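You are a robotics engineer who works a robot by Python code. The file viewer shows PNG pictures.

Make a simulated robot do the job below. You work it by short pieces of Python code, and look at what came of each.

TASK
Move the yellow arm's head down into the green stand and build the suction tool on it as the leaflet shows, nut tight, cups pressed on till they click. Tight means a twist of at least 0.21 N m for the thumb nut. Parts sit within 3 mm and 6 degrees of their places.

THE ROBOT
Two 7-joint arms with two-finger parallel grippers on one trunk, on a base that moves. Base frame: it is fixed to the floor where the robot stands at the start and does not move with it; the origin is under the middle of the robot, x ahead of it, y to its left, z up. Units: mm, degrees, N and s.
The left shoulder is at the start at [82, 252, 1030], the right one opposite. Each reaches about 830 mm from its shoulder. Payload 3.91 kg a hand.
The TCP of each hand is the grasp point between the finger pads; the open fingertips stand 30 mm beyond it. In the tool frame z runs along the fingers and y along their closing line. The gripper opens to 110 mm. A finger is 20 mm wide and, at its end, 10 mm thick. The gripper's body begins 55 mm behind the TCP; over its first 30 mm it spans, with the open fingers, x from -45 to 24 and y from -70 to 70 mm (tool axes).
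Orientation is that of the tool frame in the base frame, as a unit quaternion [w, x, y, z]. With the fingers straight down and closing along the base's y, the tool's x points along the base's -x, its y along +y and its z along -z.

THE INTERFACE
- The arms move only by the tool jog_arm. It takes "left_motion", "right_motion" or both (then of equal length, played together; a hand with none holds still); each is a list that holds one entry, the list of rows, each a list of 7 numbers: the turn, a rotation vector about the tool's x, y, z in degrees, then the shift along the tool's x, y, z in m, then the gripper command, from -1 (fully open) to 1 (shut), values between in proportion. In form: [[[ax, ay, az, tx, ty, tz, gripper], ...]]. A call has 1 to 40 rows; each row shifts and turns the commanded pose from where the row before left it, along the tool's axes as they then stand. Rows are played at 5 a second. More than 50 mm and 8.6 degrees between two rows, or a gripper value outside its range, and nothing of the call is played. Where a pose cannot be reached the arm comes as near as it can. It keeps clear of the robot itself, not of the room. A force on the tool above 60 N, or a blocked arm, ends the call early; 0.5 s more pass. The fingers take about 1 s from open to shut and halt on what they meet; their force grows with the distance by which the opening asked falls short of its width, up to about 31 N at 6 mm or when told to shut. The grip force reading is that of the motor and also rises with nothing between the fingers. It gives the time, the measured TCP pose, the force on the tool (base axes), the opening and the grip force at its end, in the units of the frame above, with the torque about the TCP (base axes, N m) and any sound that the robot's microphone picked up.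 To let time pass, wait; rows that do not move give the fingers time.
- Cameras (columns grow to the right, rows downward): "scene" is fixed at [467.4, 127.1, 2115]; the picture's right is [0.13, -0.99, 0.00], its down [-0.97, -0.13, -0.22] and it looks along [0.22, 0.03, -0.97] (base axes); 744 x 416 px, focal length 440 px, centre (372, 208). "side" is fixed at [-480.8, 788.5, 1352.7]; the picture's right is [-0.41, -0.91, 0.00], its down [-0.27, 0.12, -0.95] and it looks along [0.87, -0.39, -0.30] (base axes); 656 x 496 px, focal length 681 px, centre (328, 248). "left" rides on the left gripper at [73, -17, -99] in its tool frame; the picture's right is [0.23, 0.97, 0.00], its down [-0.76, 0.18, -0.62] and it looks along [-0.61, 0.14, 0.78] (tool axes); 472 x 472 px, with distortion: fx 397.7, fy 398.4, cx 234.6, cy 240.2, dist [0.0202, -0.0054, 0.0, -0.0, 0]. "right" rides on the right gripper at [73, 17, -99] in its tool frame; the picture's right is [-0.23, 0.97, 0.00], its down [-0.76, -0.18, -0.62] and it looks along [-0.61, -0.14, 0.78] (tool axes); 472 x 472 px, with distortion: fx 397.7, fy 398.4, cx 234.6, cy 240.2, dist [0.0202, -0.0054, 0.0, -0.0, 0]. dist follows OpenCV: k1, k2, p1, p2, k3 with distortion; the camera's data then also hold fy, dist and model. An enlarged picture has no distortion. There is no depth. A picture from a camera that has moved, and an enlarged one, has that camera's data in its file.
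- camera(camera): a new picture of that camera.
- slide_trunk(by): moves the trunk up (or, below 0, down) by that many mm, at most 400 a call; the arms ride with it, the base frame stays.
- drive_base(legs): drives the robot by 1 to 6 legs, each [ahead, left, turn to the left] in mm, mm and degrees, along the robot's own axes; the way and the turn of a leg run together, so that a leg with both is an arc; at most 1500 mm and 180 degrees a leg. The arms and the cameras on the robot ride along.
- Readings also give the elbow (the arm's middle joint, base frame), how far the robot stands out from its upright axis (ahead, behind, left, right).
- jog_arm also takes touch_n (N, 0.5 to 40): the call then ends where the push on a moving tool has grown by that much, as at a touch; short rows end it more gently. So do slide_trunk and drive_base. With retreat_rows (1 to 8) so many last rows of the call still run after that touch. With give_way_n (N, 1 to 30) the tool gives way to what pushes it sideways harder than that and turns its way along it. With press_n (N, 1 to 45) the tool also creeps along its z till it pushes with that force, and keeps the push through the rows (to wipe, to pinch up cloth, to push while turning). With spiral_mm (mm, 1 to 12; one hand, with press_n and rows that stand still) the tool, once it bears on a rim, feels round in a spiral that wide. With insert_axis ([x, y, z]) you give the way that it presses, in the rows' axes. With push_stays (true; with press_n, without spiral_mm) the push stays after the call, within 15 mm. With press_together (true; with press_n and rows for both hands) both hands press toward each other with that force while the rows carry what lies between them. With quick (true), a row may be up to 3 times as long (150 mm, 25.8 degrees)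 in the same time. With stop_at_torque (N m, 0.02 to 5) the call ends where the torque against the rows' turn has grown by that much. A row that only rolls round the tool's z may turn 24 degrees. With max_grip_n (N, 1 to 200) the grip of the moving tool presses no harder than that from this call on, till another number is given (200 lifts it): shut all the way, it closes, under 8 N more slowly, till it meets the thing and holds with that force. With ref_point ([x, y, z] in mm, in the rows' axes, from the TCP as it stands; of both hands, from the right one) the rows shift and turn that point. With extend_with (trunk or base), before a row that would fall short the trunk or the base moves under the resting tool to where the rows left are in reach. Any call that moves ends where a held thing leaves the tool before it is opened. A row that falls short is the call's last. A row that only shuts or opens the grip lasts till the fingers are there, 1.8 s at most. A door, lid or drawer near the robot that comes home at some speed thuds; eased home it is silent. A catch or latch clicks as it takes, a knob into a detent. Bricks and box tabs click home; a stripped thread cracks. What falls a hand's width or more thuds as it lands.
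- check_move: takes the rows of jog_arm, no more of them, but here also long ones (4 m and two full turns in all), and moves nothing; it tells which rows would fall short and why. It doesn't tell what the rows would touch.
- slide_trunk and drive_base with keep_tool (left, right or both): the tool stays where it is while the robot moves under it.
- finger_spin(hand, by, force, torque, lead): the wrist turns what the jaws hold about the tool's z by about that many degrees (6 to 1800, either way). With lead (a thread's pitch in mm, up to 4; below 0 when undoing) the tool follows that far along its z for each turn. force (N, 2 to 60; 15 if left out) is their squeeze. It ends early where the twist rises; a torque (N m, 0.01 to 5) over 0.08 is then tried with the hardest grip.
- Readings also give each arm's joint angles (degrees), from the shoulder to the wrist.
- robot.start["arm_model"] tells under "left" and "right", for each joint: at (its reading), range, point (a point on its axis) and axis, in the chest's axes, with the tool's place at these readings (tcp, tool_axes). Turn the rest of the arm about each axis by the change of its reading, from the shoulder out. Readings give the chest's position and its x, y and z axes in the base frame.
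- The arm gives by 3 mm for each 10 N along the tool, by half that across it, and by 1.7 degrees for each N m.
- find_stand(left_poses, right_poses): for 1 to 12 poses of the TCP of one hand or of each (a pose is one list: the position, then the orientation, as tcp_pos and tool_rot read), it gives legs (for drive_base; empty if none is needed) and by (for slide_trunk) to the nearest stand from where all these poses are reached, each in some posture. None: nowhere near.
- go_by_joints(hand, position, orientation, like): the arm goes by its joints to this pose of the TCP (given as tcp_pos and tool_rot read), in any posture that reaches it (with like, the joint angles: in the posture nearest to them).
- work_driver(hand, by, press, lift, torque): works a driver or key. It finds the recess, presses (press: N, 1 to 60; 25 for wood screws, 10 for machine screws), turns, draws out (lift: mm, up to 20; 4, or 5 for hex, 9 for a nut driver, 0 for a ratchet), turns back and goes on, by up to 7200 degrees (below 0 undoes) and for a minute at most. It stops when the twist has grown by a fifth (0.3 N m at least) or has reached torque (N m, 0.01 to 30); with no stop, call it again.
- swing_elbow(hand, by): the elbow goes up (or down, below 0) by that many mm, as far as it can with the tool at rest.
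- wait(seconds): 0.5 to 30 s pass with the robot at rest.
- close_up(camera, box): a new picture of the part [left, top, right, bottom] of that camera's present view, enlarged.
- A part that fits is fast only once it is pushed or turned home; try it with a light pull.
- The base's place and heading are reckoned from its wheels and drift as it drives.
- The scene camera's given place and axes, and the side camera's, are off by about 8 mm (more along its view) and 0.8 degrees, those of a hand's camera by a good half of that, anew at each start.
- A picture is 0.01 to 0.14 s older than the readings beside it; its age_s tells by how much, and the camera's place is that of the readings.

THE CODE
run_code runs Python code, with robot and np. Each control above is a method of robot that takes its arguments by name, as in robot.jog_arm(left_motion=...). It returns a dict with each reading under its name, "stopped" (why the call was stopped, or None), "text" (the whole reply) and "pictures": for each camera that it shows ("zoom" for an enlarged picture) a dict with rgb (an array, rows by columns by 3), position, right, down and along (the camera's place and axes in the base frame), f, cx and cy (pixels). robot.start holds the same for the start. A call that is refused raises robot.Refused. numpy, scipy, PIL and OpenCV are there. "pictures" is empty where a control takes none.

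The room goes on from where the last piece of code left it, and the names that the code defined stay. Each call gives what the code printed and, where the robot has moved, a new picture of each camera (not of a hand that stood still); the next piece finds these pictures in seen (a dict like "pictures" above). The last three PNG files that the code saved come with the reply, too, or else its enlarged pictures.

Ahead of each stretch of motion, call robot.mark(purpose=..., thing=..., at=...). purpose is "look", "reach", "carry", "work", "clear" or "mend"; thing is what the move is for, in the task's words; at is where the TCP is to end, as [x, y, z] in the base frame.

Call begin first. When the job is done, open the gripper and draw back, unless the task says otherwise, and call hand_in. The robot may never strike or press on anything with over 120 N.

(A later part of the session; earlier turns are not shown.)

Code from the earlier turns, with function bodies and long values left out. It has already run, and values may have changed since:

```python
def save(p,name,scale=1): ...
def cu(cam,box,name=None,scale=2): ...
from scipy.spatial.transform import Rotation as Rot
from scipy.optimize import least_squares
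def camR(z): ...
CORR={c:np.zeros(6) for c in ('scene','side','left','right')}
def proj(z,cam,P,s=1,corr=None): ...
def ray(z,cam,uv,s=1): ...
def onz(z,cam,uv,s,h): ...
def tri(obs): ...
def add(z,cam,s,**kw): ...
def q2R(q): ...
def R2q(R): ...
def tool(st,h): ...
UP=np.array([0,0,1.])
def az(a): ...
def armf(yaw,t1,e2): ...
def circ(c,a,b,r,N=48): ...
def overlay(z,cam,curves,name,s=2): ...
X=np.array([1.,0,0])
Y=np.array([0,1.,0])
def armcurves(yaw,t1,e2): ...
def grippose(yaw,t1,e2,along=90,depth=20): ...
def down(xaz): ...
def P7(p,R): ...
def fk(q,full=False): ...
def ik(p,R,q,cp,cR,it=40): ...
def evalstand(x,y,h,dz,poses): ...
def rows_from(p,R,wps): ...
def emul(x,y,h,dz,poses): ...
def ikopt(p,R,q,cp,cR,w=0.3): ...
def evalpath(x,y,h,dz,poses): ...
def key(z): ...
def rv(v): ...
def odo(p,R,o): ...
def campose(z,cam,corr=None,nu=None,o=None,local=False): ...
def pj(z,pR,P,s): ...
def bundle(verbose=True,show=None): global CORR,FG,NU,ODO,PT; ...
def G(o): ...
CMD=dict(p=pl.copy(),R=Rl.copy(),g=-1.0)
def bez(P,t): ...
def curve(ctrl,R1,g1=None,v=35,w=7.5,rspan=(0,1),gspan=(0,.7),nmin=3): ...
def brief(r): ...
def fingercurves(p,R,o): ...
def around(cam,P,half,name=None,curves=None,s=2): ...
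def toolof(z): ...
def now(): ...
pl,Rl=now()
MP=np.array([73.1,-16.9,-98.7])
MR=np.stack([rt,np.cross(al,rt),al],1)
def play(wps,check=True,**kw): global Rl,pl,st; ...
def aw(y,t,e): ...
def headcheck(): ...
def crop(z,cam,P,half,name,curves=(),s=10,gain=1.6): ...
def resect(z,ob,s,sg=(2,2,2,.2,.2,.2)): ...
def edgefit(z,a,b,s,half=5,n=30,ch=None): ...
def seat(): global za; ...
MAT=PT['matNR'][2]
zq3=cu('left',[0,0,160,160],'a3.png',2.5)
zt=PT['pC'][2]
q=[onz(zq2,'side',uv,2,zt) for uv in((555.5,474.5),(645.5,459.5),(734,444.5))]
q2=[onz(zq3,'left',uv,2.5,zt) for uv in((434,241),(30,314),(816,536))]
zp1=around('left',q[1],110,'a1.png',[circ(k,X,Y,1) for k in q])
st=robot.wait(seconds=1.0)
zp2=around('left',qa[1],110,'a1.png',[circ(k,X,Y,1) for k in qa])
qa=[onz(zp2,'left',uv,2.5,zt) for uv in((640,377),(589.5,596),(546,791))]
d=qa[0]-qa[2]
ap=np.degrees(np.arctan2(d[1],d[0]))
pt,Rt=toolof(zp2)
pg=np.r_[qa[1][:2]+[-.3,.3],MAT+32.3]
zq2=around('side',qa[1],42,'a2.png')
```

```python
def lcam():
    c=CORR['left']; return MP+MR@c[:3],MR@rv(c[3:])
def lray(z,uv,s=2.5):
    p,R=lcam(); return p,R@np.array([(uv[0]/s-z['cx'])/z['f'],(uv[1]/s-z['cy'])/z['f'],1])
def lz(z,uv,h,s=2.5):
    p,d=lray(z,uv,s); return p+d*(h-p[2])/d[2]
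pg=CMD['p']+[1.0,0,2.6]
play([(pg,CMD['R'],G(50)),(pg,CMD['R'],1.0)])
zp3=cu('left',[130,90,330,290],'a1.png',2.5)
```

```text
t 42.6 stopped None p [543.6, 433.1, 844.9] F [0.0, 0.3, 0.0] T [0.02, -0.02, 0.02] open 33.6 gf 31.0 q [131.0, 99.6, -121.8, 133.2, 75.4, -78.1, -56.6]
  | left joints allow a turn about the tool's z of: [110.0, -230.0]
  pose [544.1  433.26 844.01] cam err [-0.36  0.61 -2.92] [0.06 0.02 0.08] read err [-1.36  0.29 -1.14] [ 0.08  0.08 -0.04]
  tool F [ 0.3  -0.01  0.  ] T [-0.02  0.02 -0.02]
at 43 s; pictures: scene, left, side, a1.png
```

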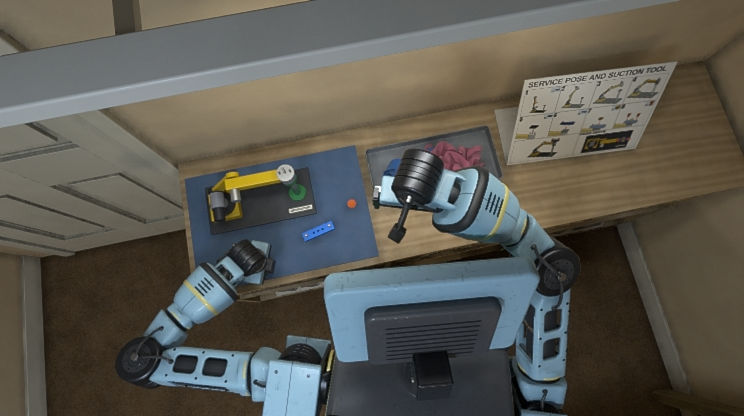

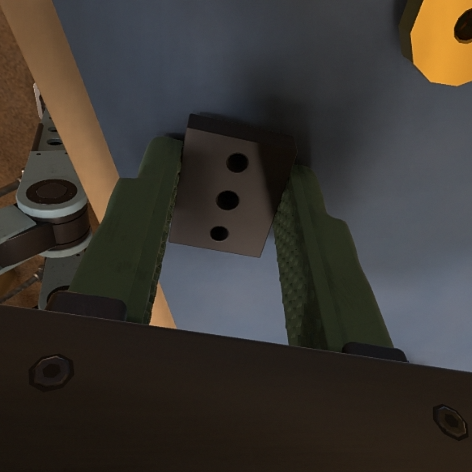

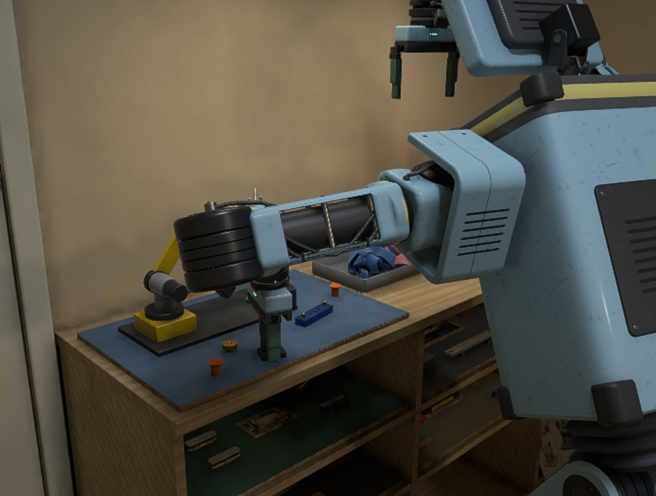

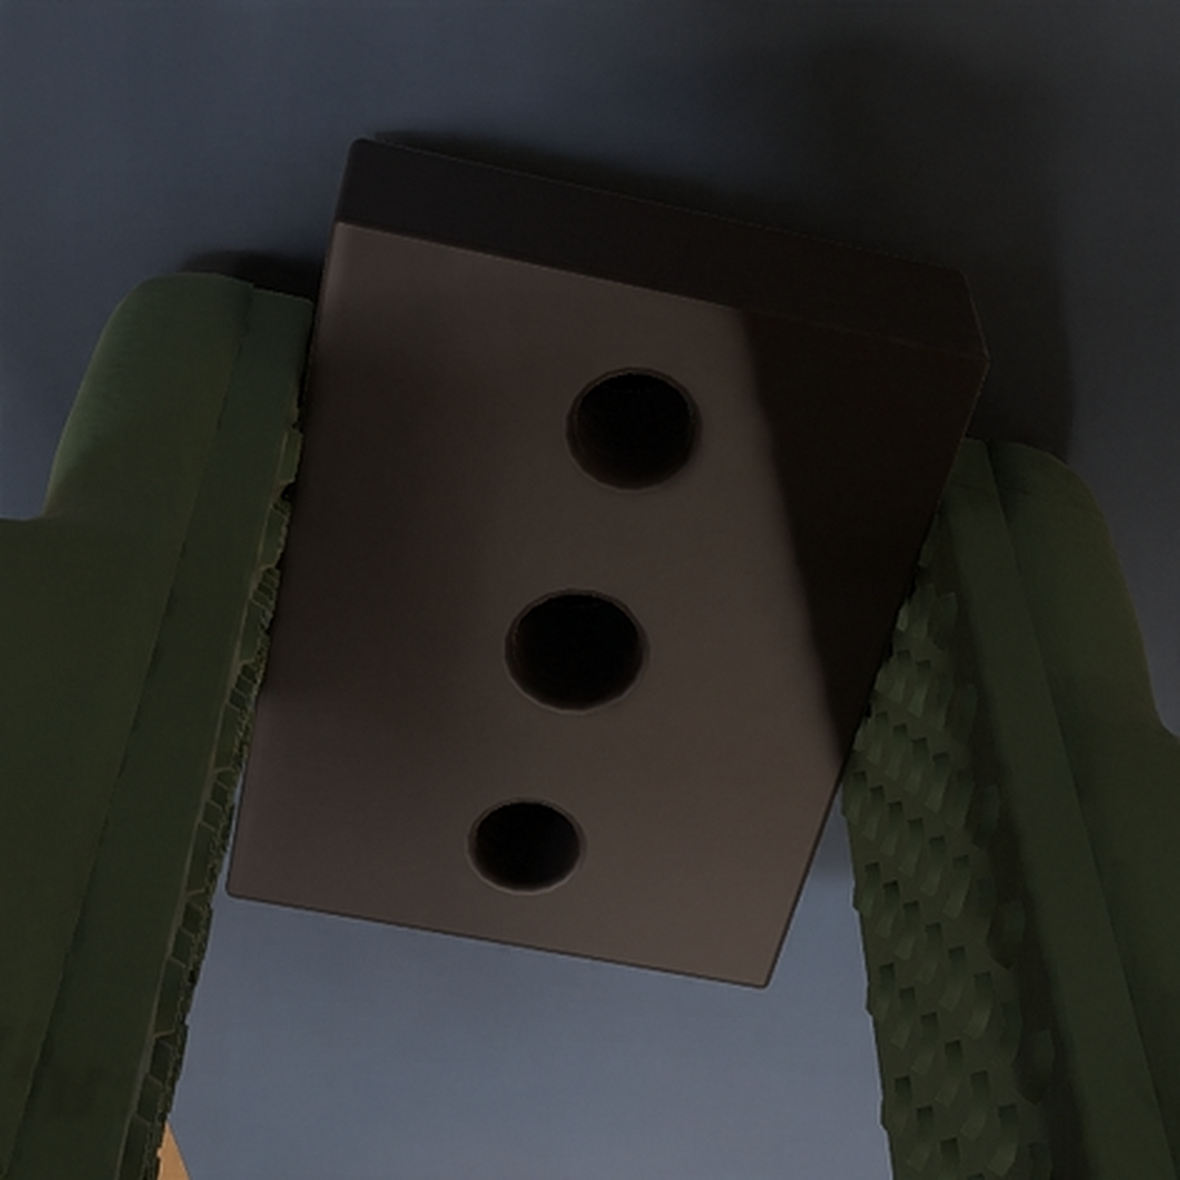

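```python
H=[lz(zp3,uv,20.7) for uv in((633.5,429.5),(576.5,652),(526,847))]; print(H,np.linalg.norm(H[0]-H[2]),np.degrees(np.arctan2(*(H[0]-H[2])[1::-1])))
d=PT['P2']-PT['P1']; print(np.degrees(np.arctan2(d[1],d[0])))
Rd=down(109.4); ph=np.r_[(PT['ST']-Rd@H[1])[:2],PT['ST'][2]+32.7+8]; print(ph)
robot.mark(purpose='carry',thing="black plate",at=(ph-46*UP).tolist())
p0=CMD['p']
play(curve([p0+120*UP,[580,400,1130],[720,370,1135],ph+30*UP,ph],Rd))
def headcurves():
    return [circ(PT['SB'],X,Y,22.3),circ(np.r_[PT['P2'][:2],PT['SB'][2]],X,Y,2.5),circ(PT['P2'],X,Y,1.5),circ(PT['ST'],X,Y,2)]
zp4=cu('left',[130,50,350,270]); overlay(zp4,'left',headcurves(),'a1.png',2.5); zq2=around('side',PT['ST'],42,'a2.png',headcurves()); zq3=around('scene',PT['ST'],35,'a3.png',headcurves())
```

```text
[array([11.16, -0.92, 20.7 ]), array([-2.94, -0.9 , 20.7 ]), array([-17.02,  -0.91,  20.7 ])] 28.171694696613155 -0.020651020592508208
109.38102812082404
[ 776.57  382.35 1101.79]
t 46.0 stopped None p [772.9, 380.6, 1100.0] F [0.1, -1.2, -0.1] T [0.02, -0.03, 0.02] open 33.6 gf 30.9 q [143.8, 55.8, -100.0, 86.7, 104.0, -102.4, -39.7]
  | left joints allow a turn about the tool's z of: [130.0, -210.0]
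  pose [ 773.22  381.5  1099.4 ] cam err [-3.03  0.05 -3.  ] [-0.03 -0.08 -0.02] read err [-3.67 -1.75 -1.79] [-0.04 -0.25 -0.18]
  tool F [-1.17 -0.3   0.1 ] T [-0.03  0.01 -0.02]
at 46 s; pictures: scene, left, side, a1.png, a2.png, a3.png
```

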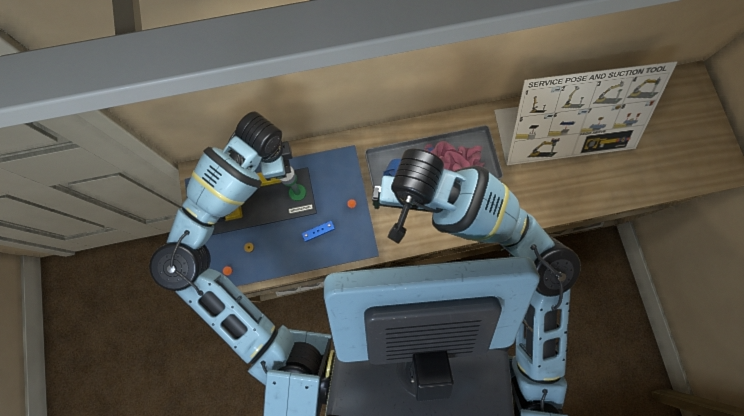

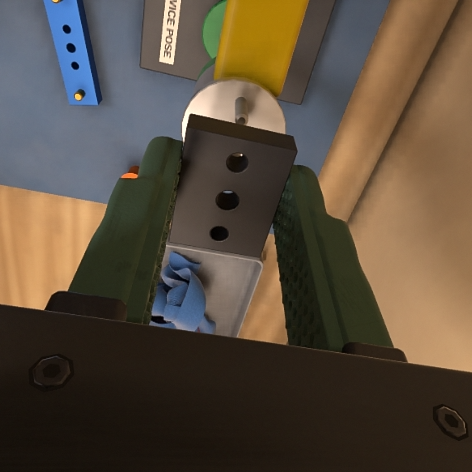

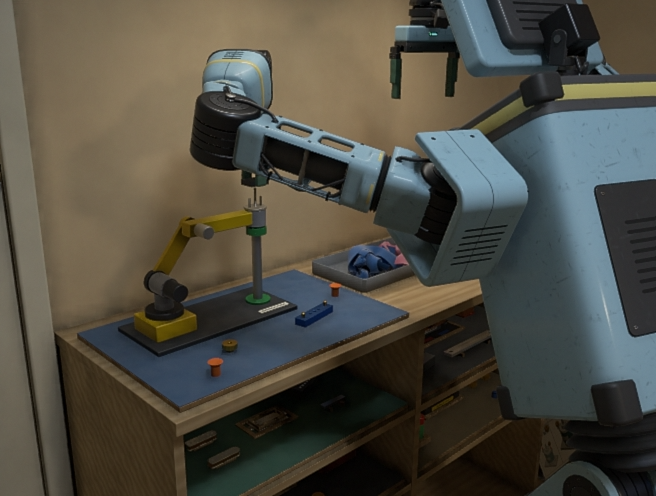

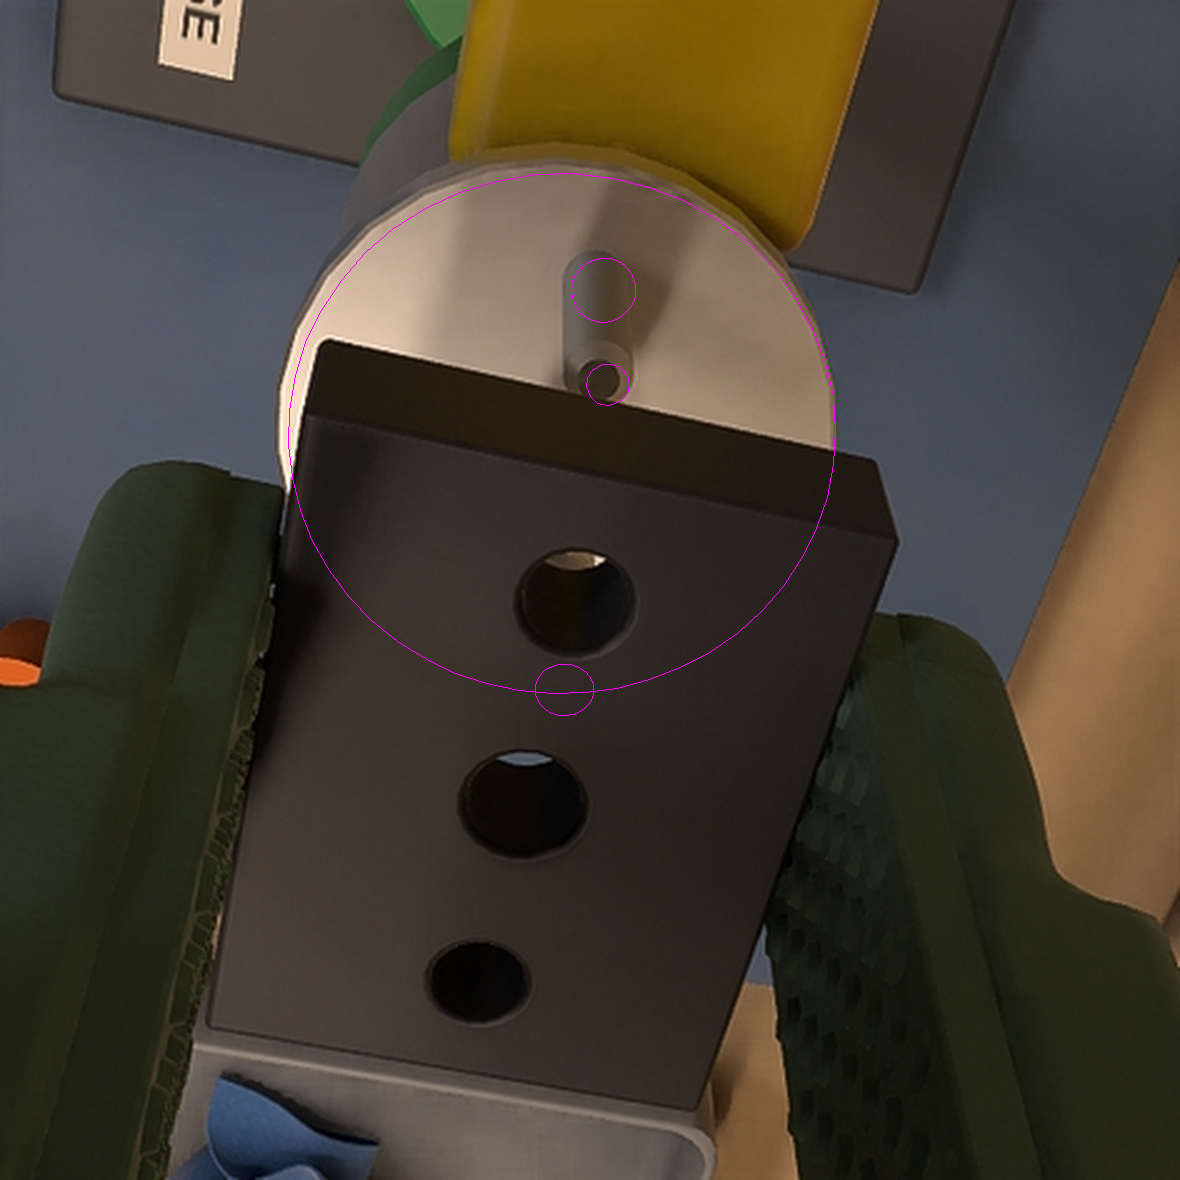

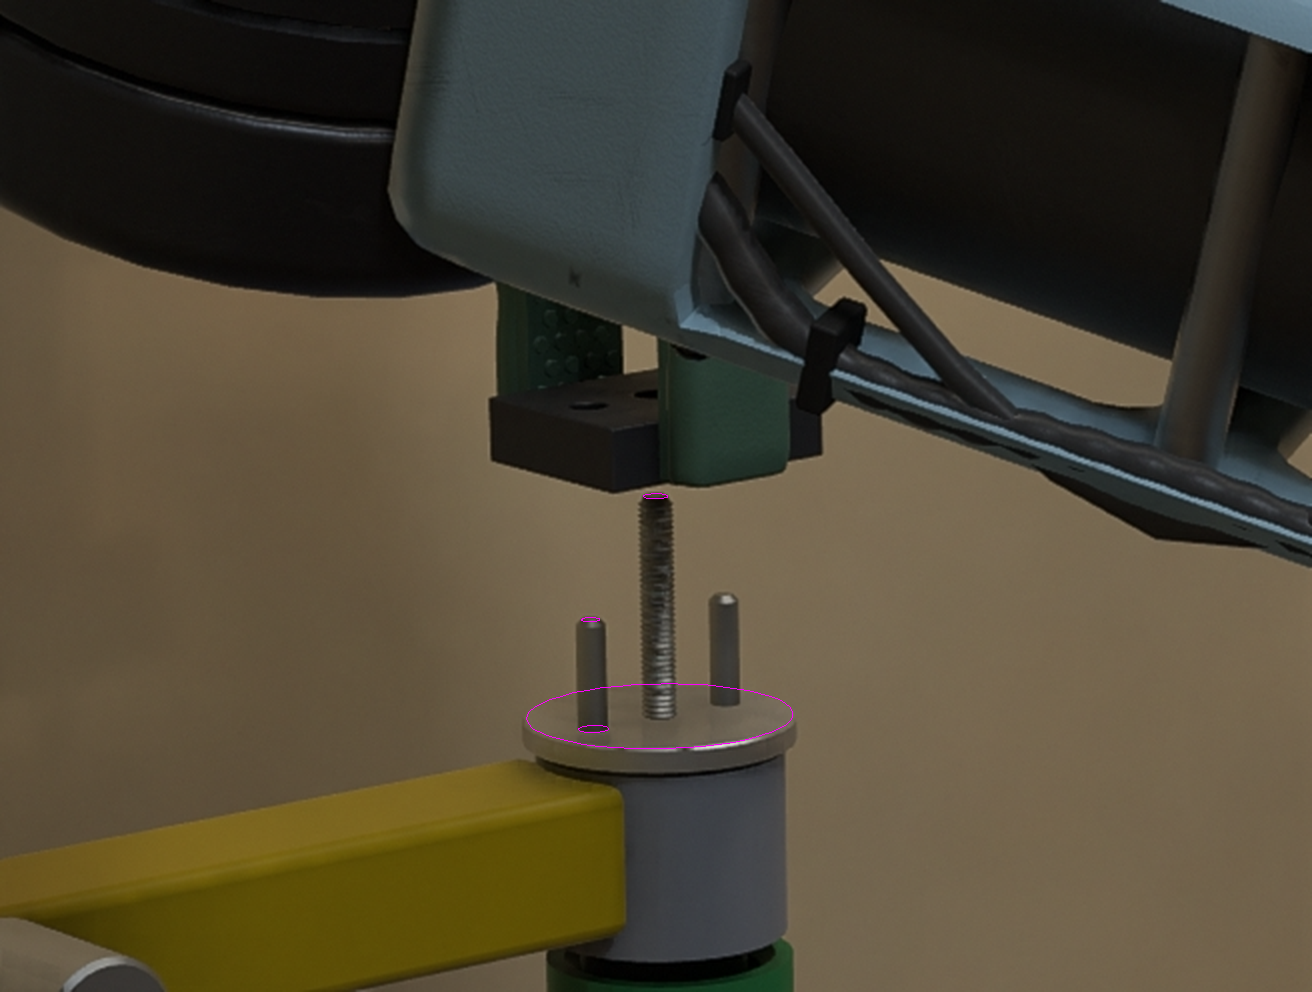

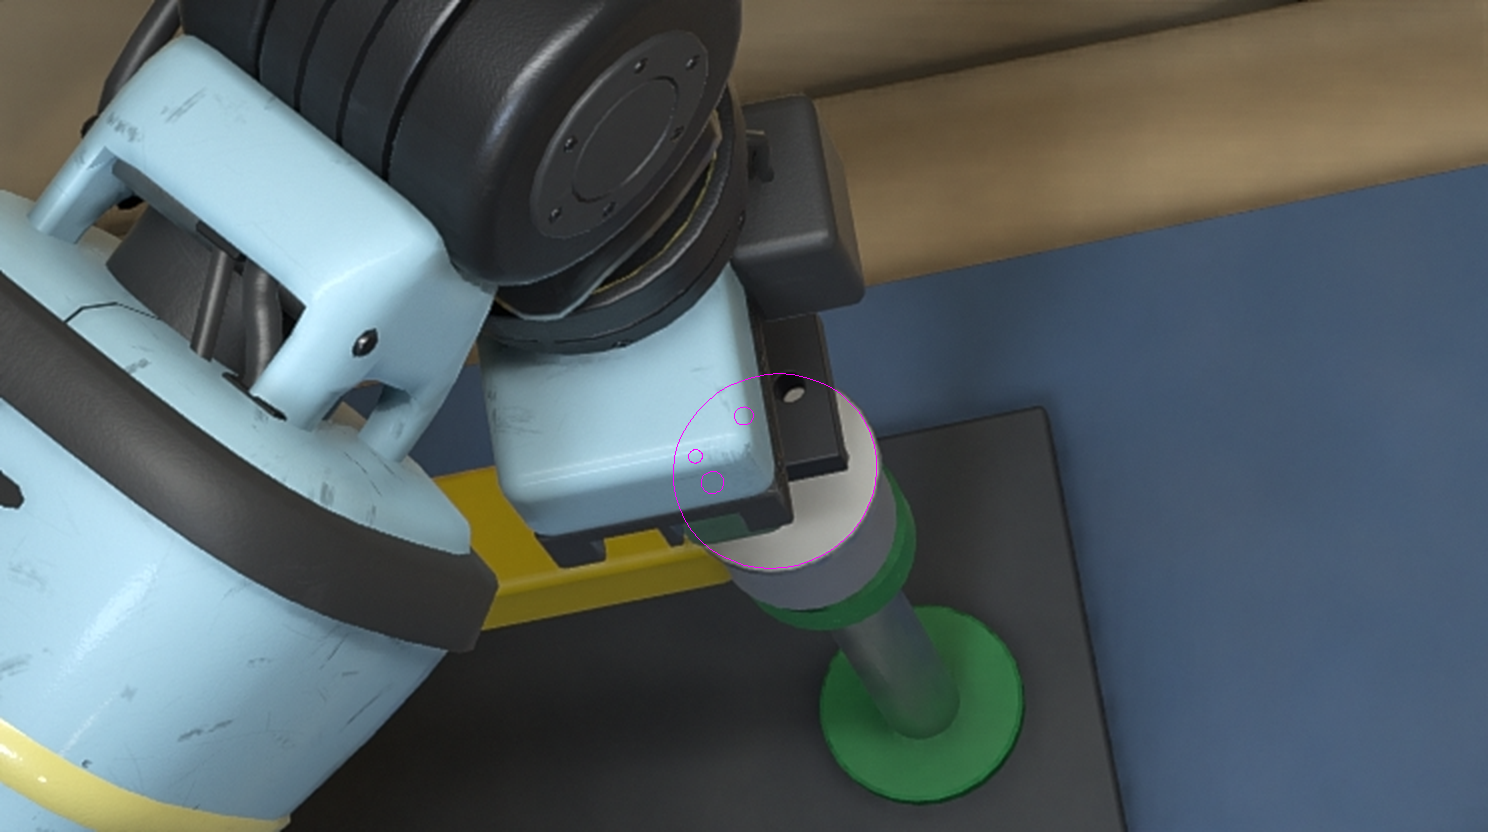

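```python
def settle(t=0.7):
    global st,pl,Rl
    st=robot.wait(seconds=t); pa,Ra=now(); pb,Rb=tool(st,'left'); pl=(pa+pb)/2; Rl=Rot.from_matrix([Ra,Rb]).mean().as_matrix()
    print('settled',pa-CMD['p'],pb-CMD['p'],np.degrees(Rot.from_matrix(Rl@CMD['R'].T).as_rotvec()),st.get('left_mean force'))
print('pin2 in tool',lz(zp4,(599,380),pl[2]-PT['P2'][2]))
settle()
zp4=cu('left',[170,70,310,210],'a1.png',2.5); zq2=around('side',PT['ST'],42); crop(zq2,'side',PT['ST'],100,'a2.png',s=6,gain=2); zq3=around('scene',PT['ST'],35,'a3.png')
```

```text
pin2 in tool [10.23  1.2  57.16]
settled [-3.3  -0.07 -2.58] [-3.87 -1.85 -1.49] [-0.04 -0.18 -0.16] [0.52, 0.06, -0.27]
at 47 s; pictures: scene, side, a1.png, a2.png, a3.png
```

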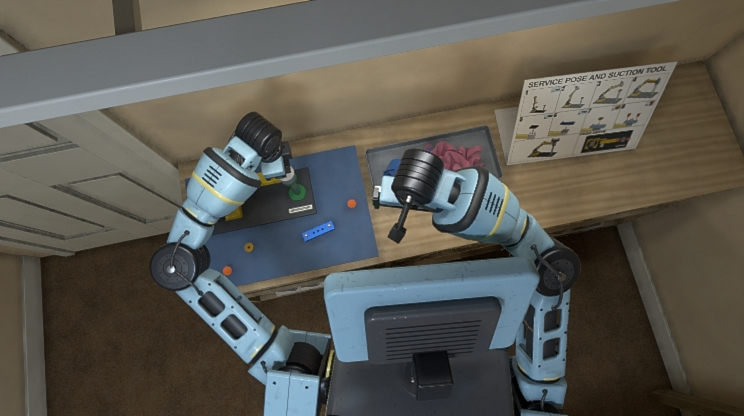

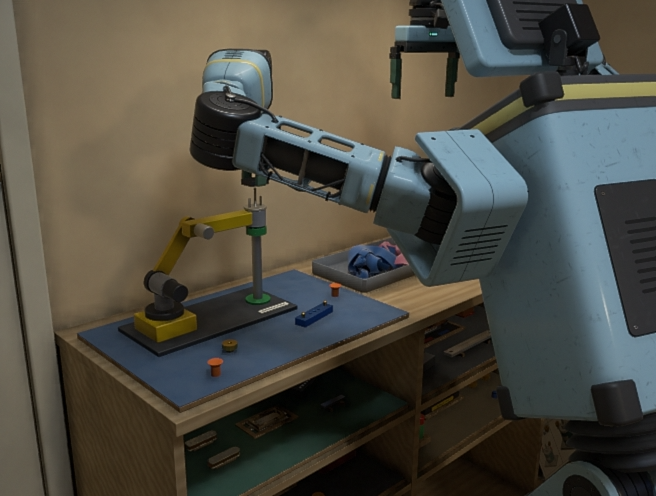

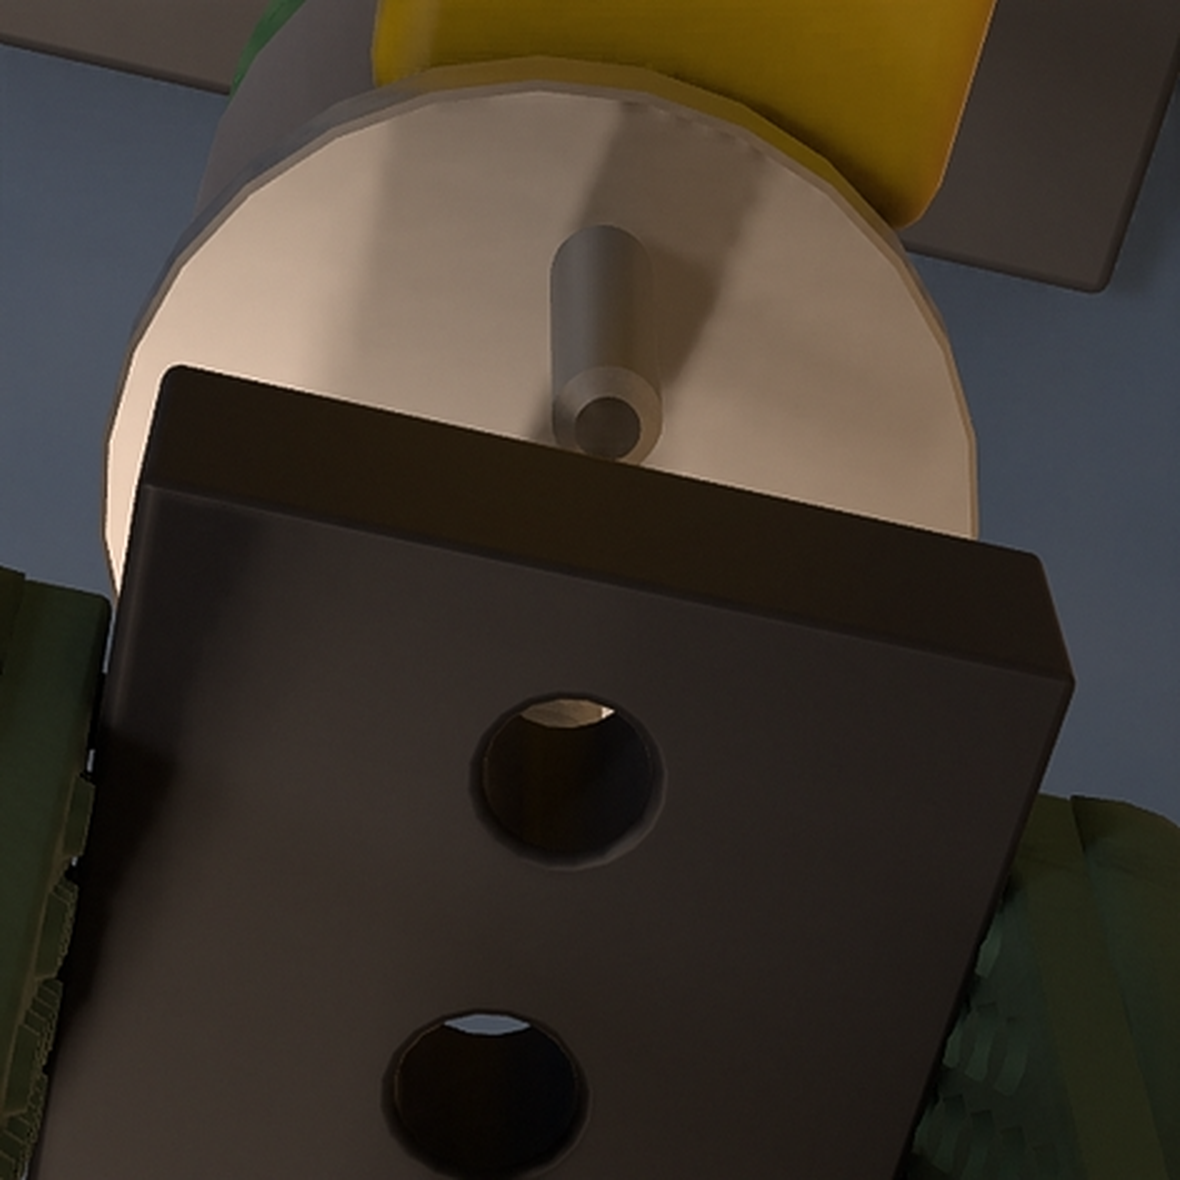

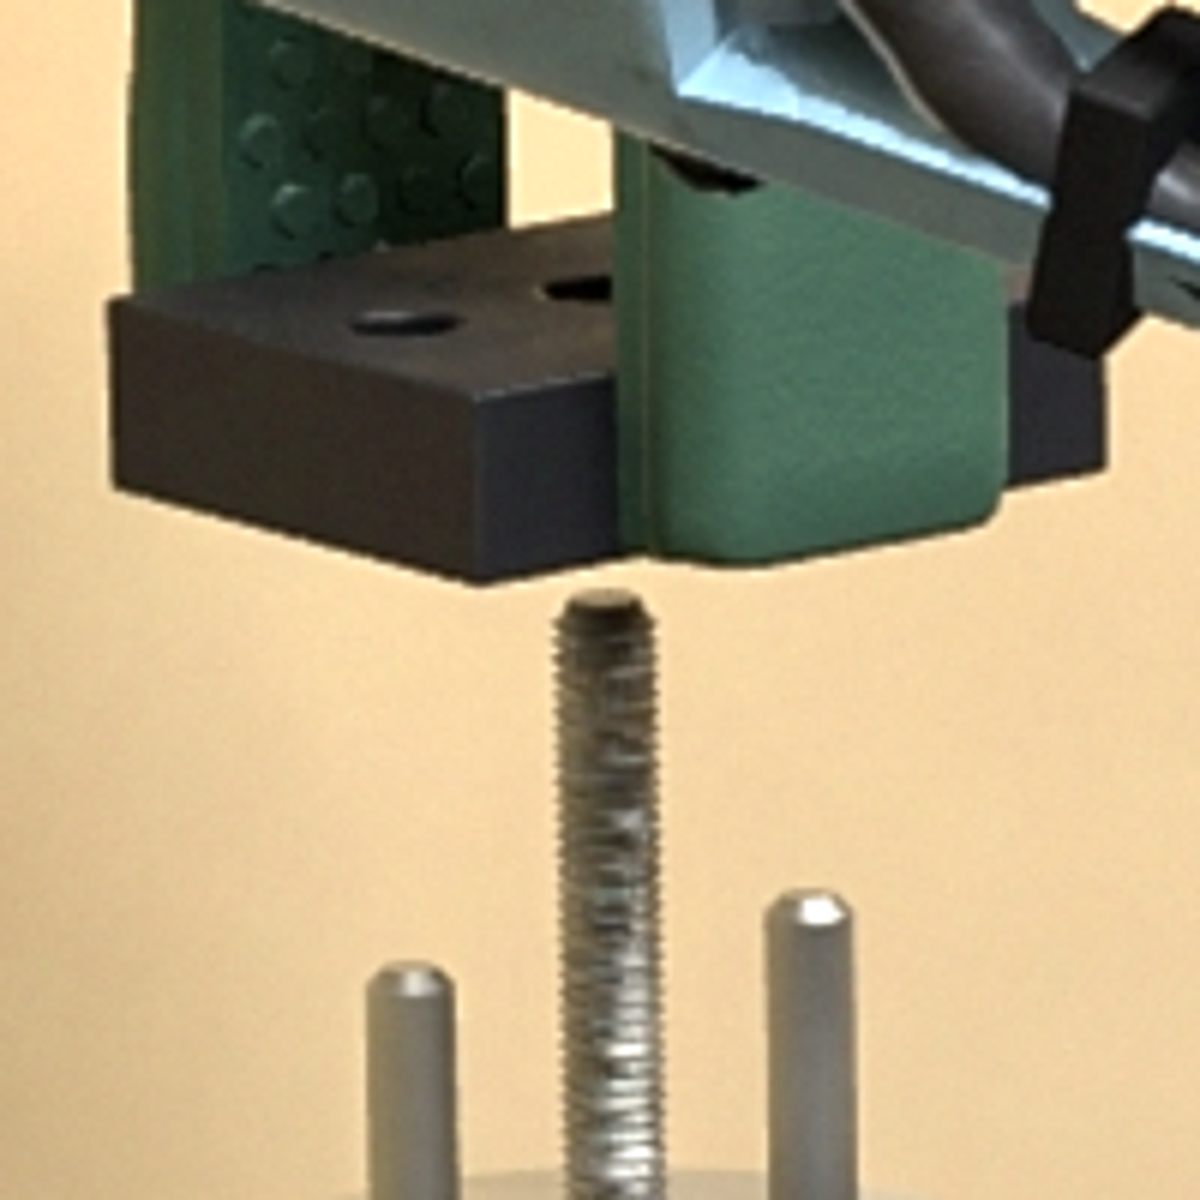

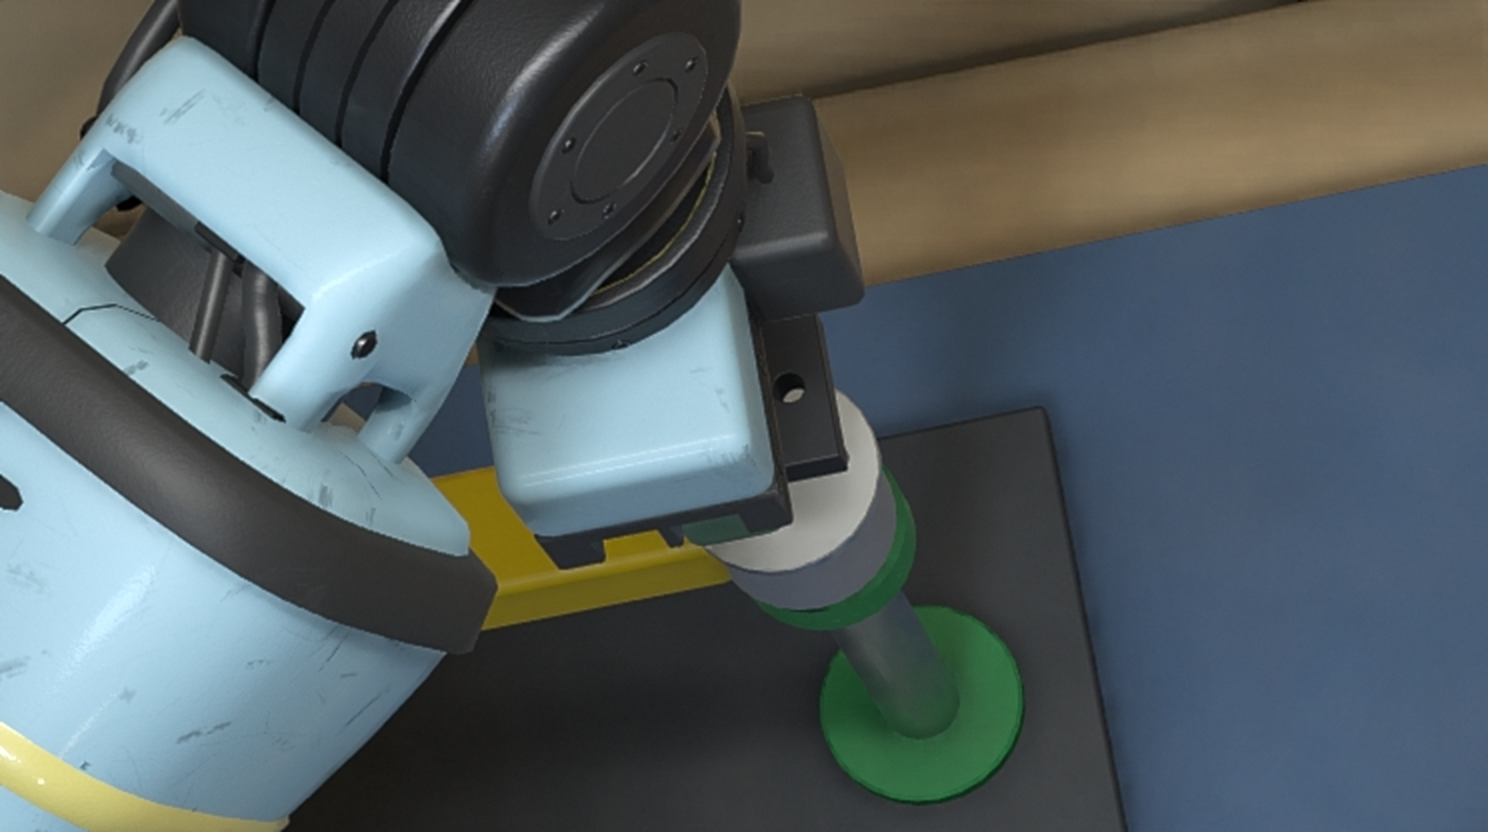

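```python
x0,y0=crop(zq2,'side',PT['ST'],100,'/tmp/x.jpg')
p,d=ray(zq2,'side',(x0+405/6,y0+322/6),1); p_,d_=ray(zq3,'scene',(789,387.5),2); xa=az(109.3)
f=lambda c:np.r_[np.cross(c+14*xa-p,d),np.cross(c-14*xa-p_,d_)]
r=least_squares(f,PT['ST']); print('fixed cams: centre',r.x,r.fun,'need',PT['ST']-r.x)
hz=r.x[2]+21-PT['P2'][2]
a=lz(zp4,(607,428),hz); b=lz(zp4,(567,782),21); print('hand cam',a,b,'need',Rd@(a-b))
```

```text
fixed cams: centre [ 773.93  379.65 1079.42] [-0.01  0.04 -0.1   0.1  -0.05  0.02] need [  2.77  -0.37 -18.33]
hand cam [ 9.93  1.42 58.19] [10.95 -0.9  21.  ] need [  2.53  -0.19 -37.19]
at 47 s; pictures: none, as the robot has not moved
```

```python
pc=CMD['p']+[2.7,-.3,0]
w=[(CMD['p']+[1.5,-.15,-.5],Rd,1.),(pc-1.5*UP,Rd,1.),(pc-3*UP,Rd,1.)]+[(pc-z*UP,Rd,1.) for z in (5,7,9,12,16,20,23,25,27,29,32,36,39,41.5,43.5,45,46.5,48)]
play(w,touch_n=6)
zq2=around('side',PT['SB'],42,'a2.png')
```

```text
t 48.8 stopped stopped in row 8 (left hand): the force on the tool changed by as much as was asked; the commanded pose now lies on the row's line, as far along as the tool got p [777.9, 381.4, 1092.0] F [-0.2, 0.5, 0.1] T [-0.02, 0.03, 0.04] open 33.6 gf 30.8 q [142.6, 55.6, -99.7, 86.2, 103.3, -101.7, -40.0]
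  | left joints allow a turn about the tool's z of: [130.0, -210.0]
  | stopped in row 8 (left hand): the force on the tool changed by as much as was asked; the commanded pose now lies on the row's line, as far along as the tool got
  pose [ 777.96  382.33 1092.34] cam err [-1.24  1.2  38.89] [-0.16 -0.16 -0.06] read err [-1.37 -0.65 38.21] [-0.04 -0.25 -0.28]
  tool F [ 0.54 -0.02 -0.1 ] T [ 0.03 -0.01 -0.04]
at 49 s; pictures: scene, left, side, a2.png
```

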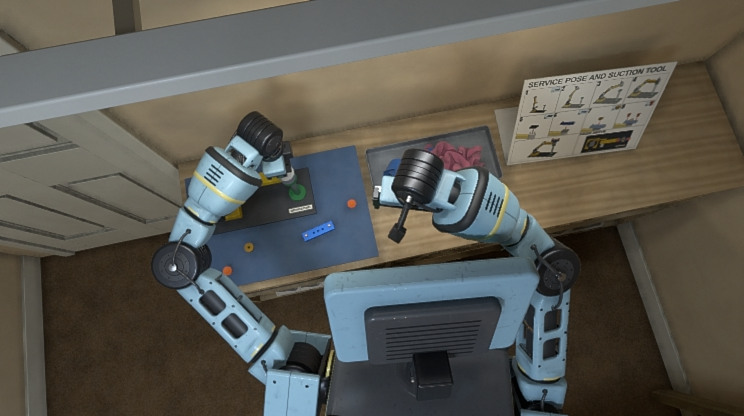

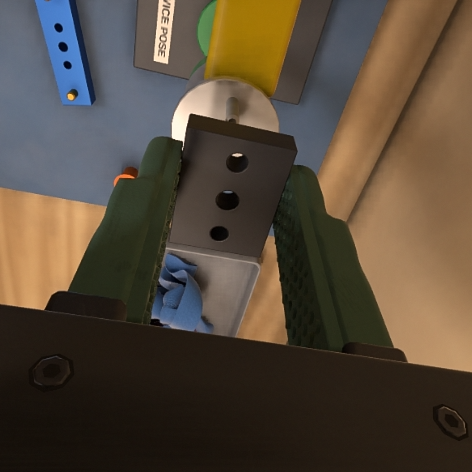

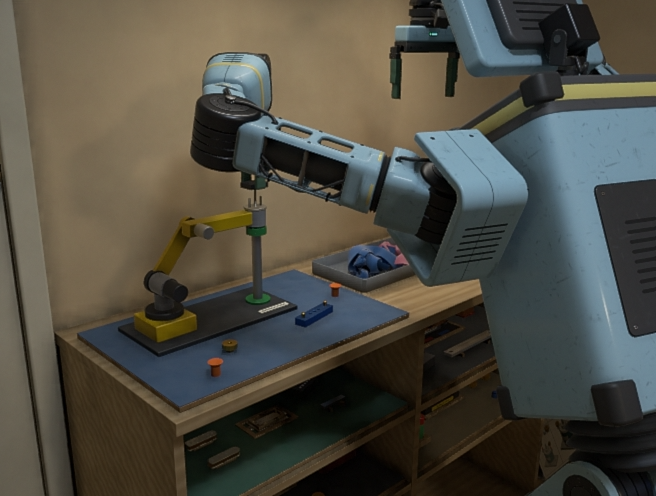

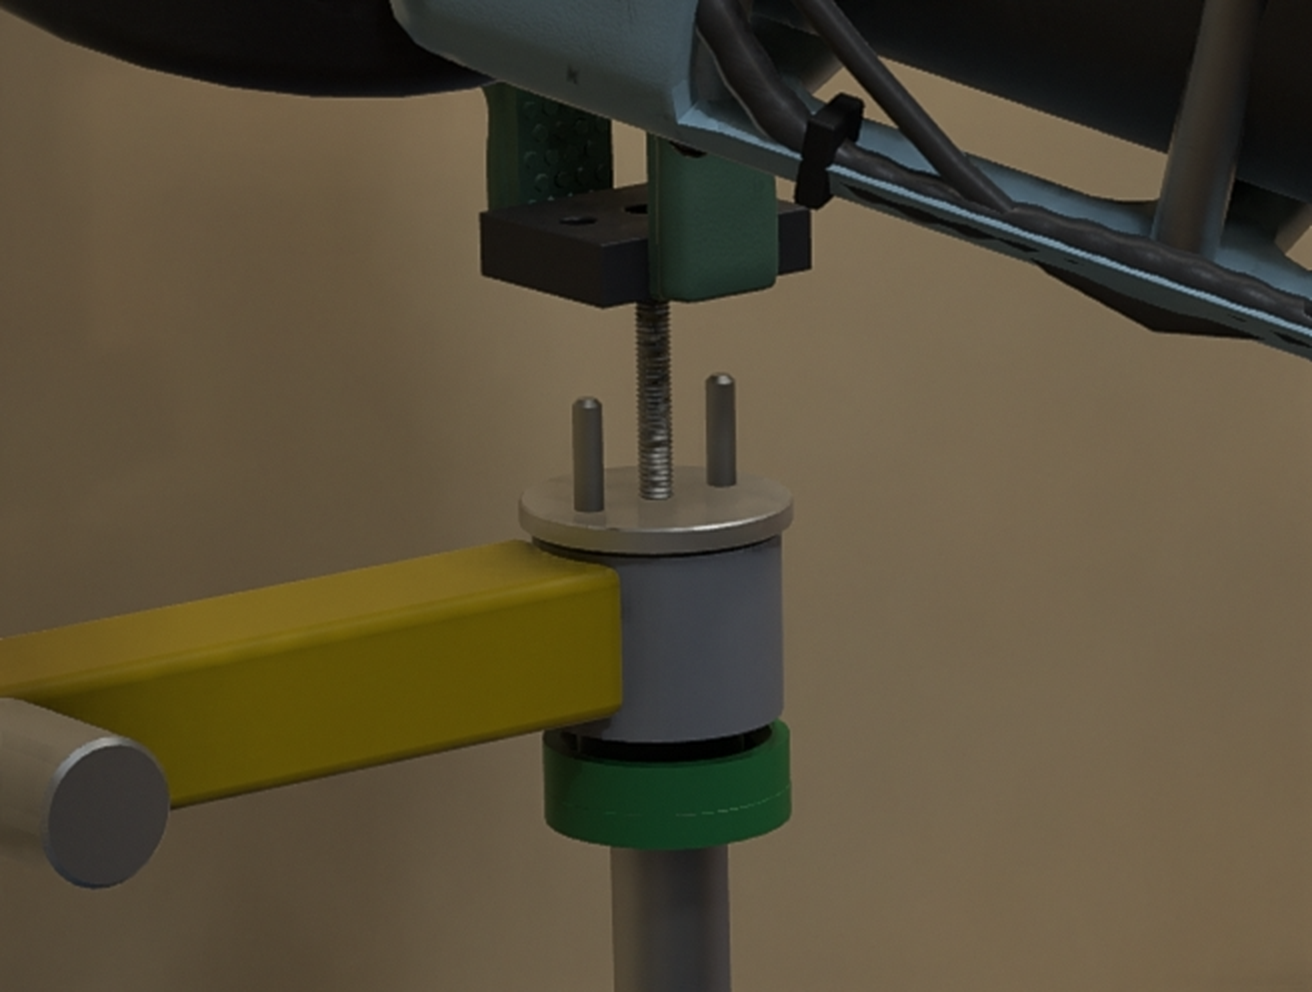

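```python
CMD['R']=Rd.copy()
pc=CMD['p']+[-2.0,-1.2,0]
play([(CMD['p']+[-1.2,-.7,0.2],Rd,1.),(pc,Rd,1.),(pc-.5*UP,Rd,1.)])
zp4=cu('left',[170,70,310,210],'a1.png',2.5); zq2=around('side',PT['ST'],42); print(crop(zq2,'side',PT['ST'],100,'a2.png',s=6,gain=2)); zq3=around('scene',PT['ST'],35,'a3.png',[circ(PT['ST']-14*xa+10.5*UP,X,Y,3.5)])
```

```text
t 49.5 stopped None p [776.1, 380.8, 1092.0] F [0.1, -1.8, -0.6] T [0.01, -0.01, 0.02] open 33.6 gf 31.1 q [142.7, 55.7, -99.6, 86.7, 103.4, -101.7, -39.6]
  | left joints allow a turn about the tool's z of: [130.0, -210.0]
  pose [ 776.28  380.69 1092.07] cam err [ 0.5  -0.54  0.31] [-0.03 -0.16 -0.03] read err [ 0.14 -0.33  0.16] [-0.04 -0.25 -0.18]
  tool F [-1.73 -0.5   0.6 ] T [-0.01  0.01 -0.02]
(227, 148)
at 50 s; pictures: scene, side, a1.png, a2.png, a3.png
```

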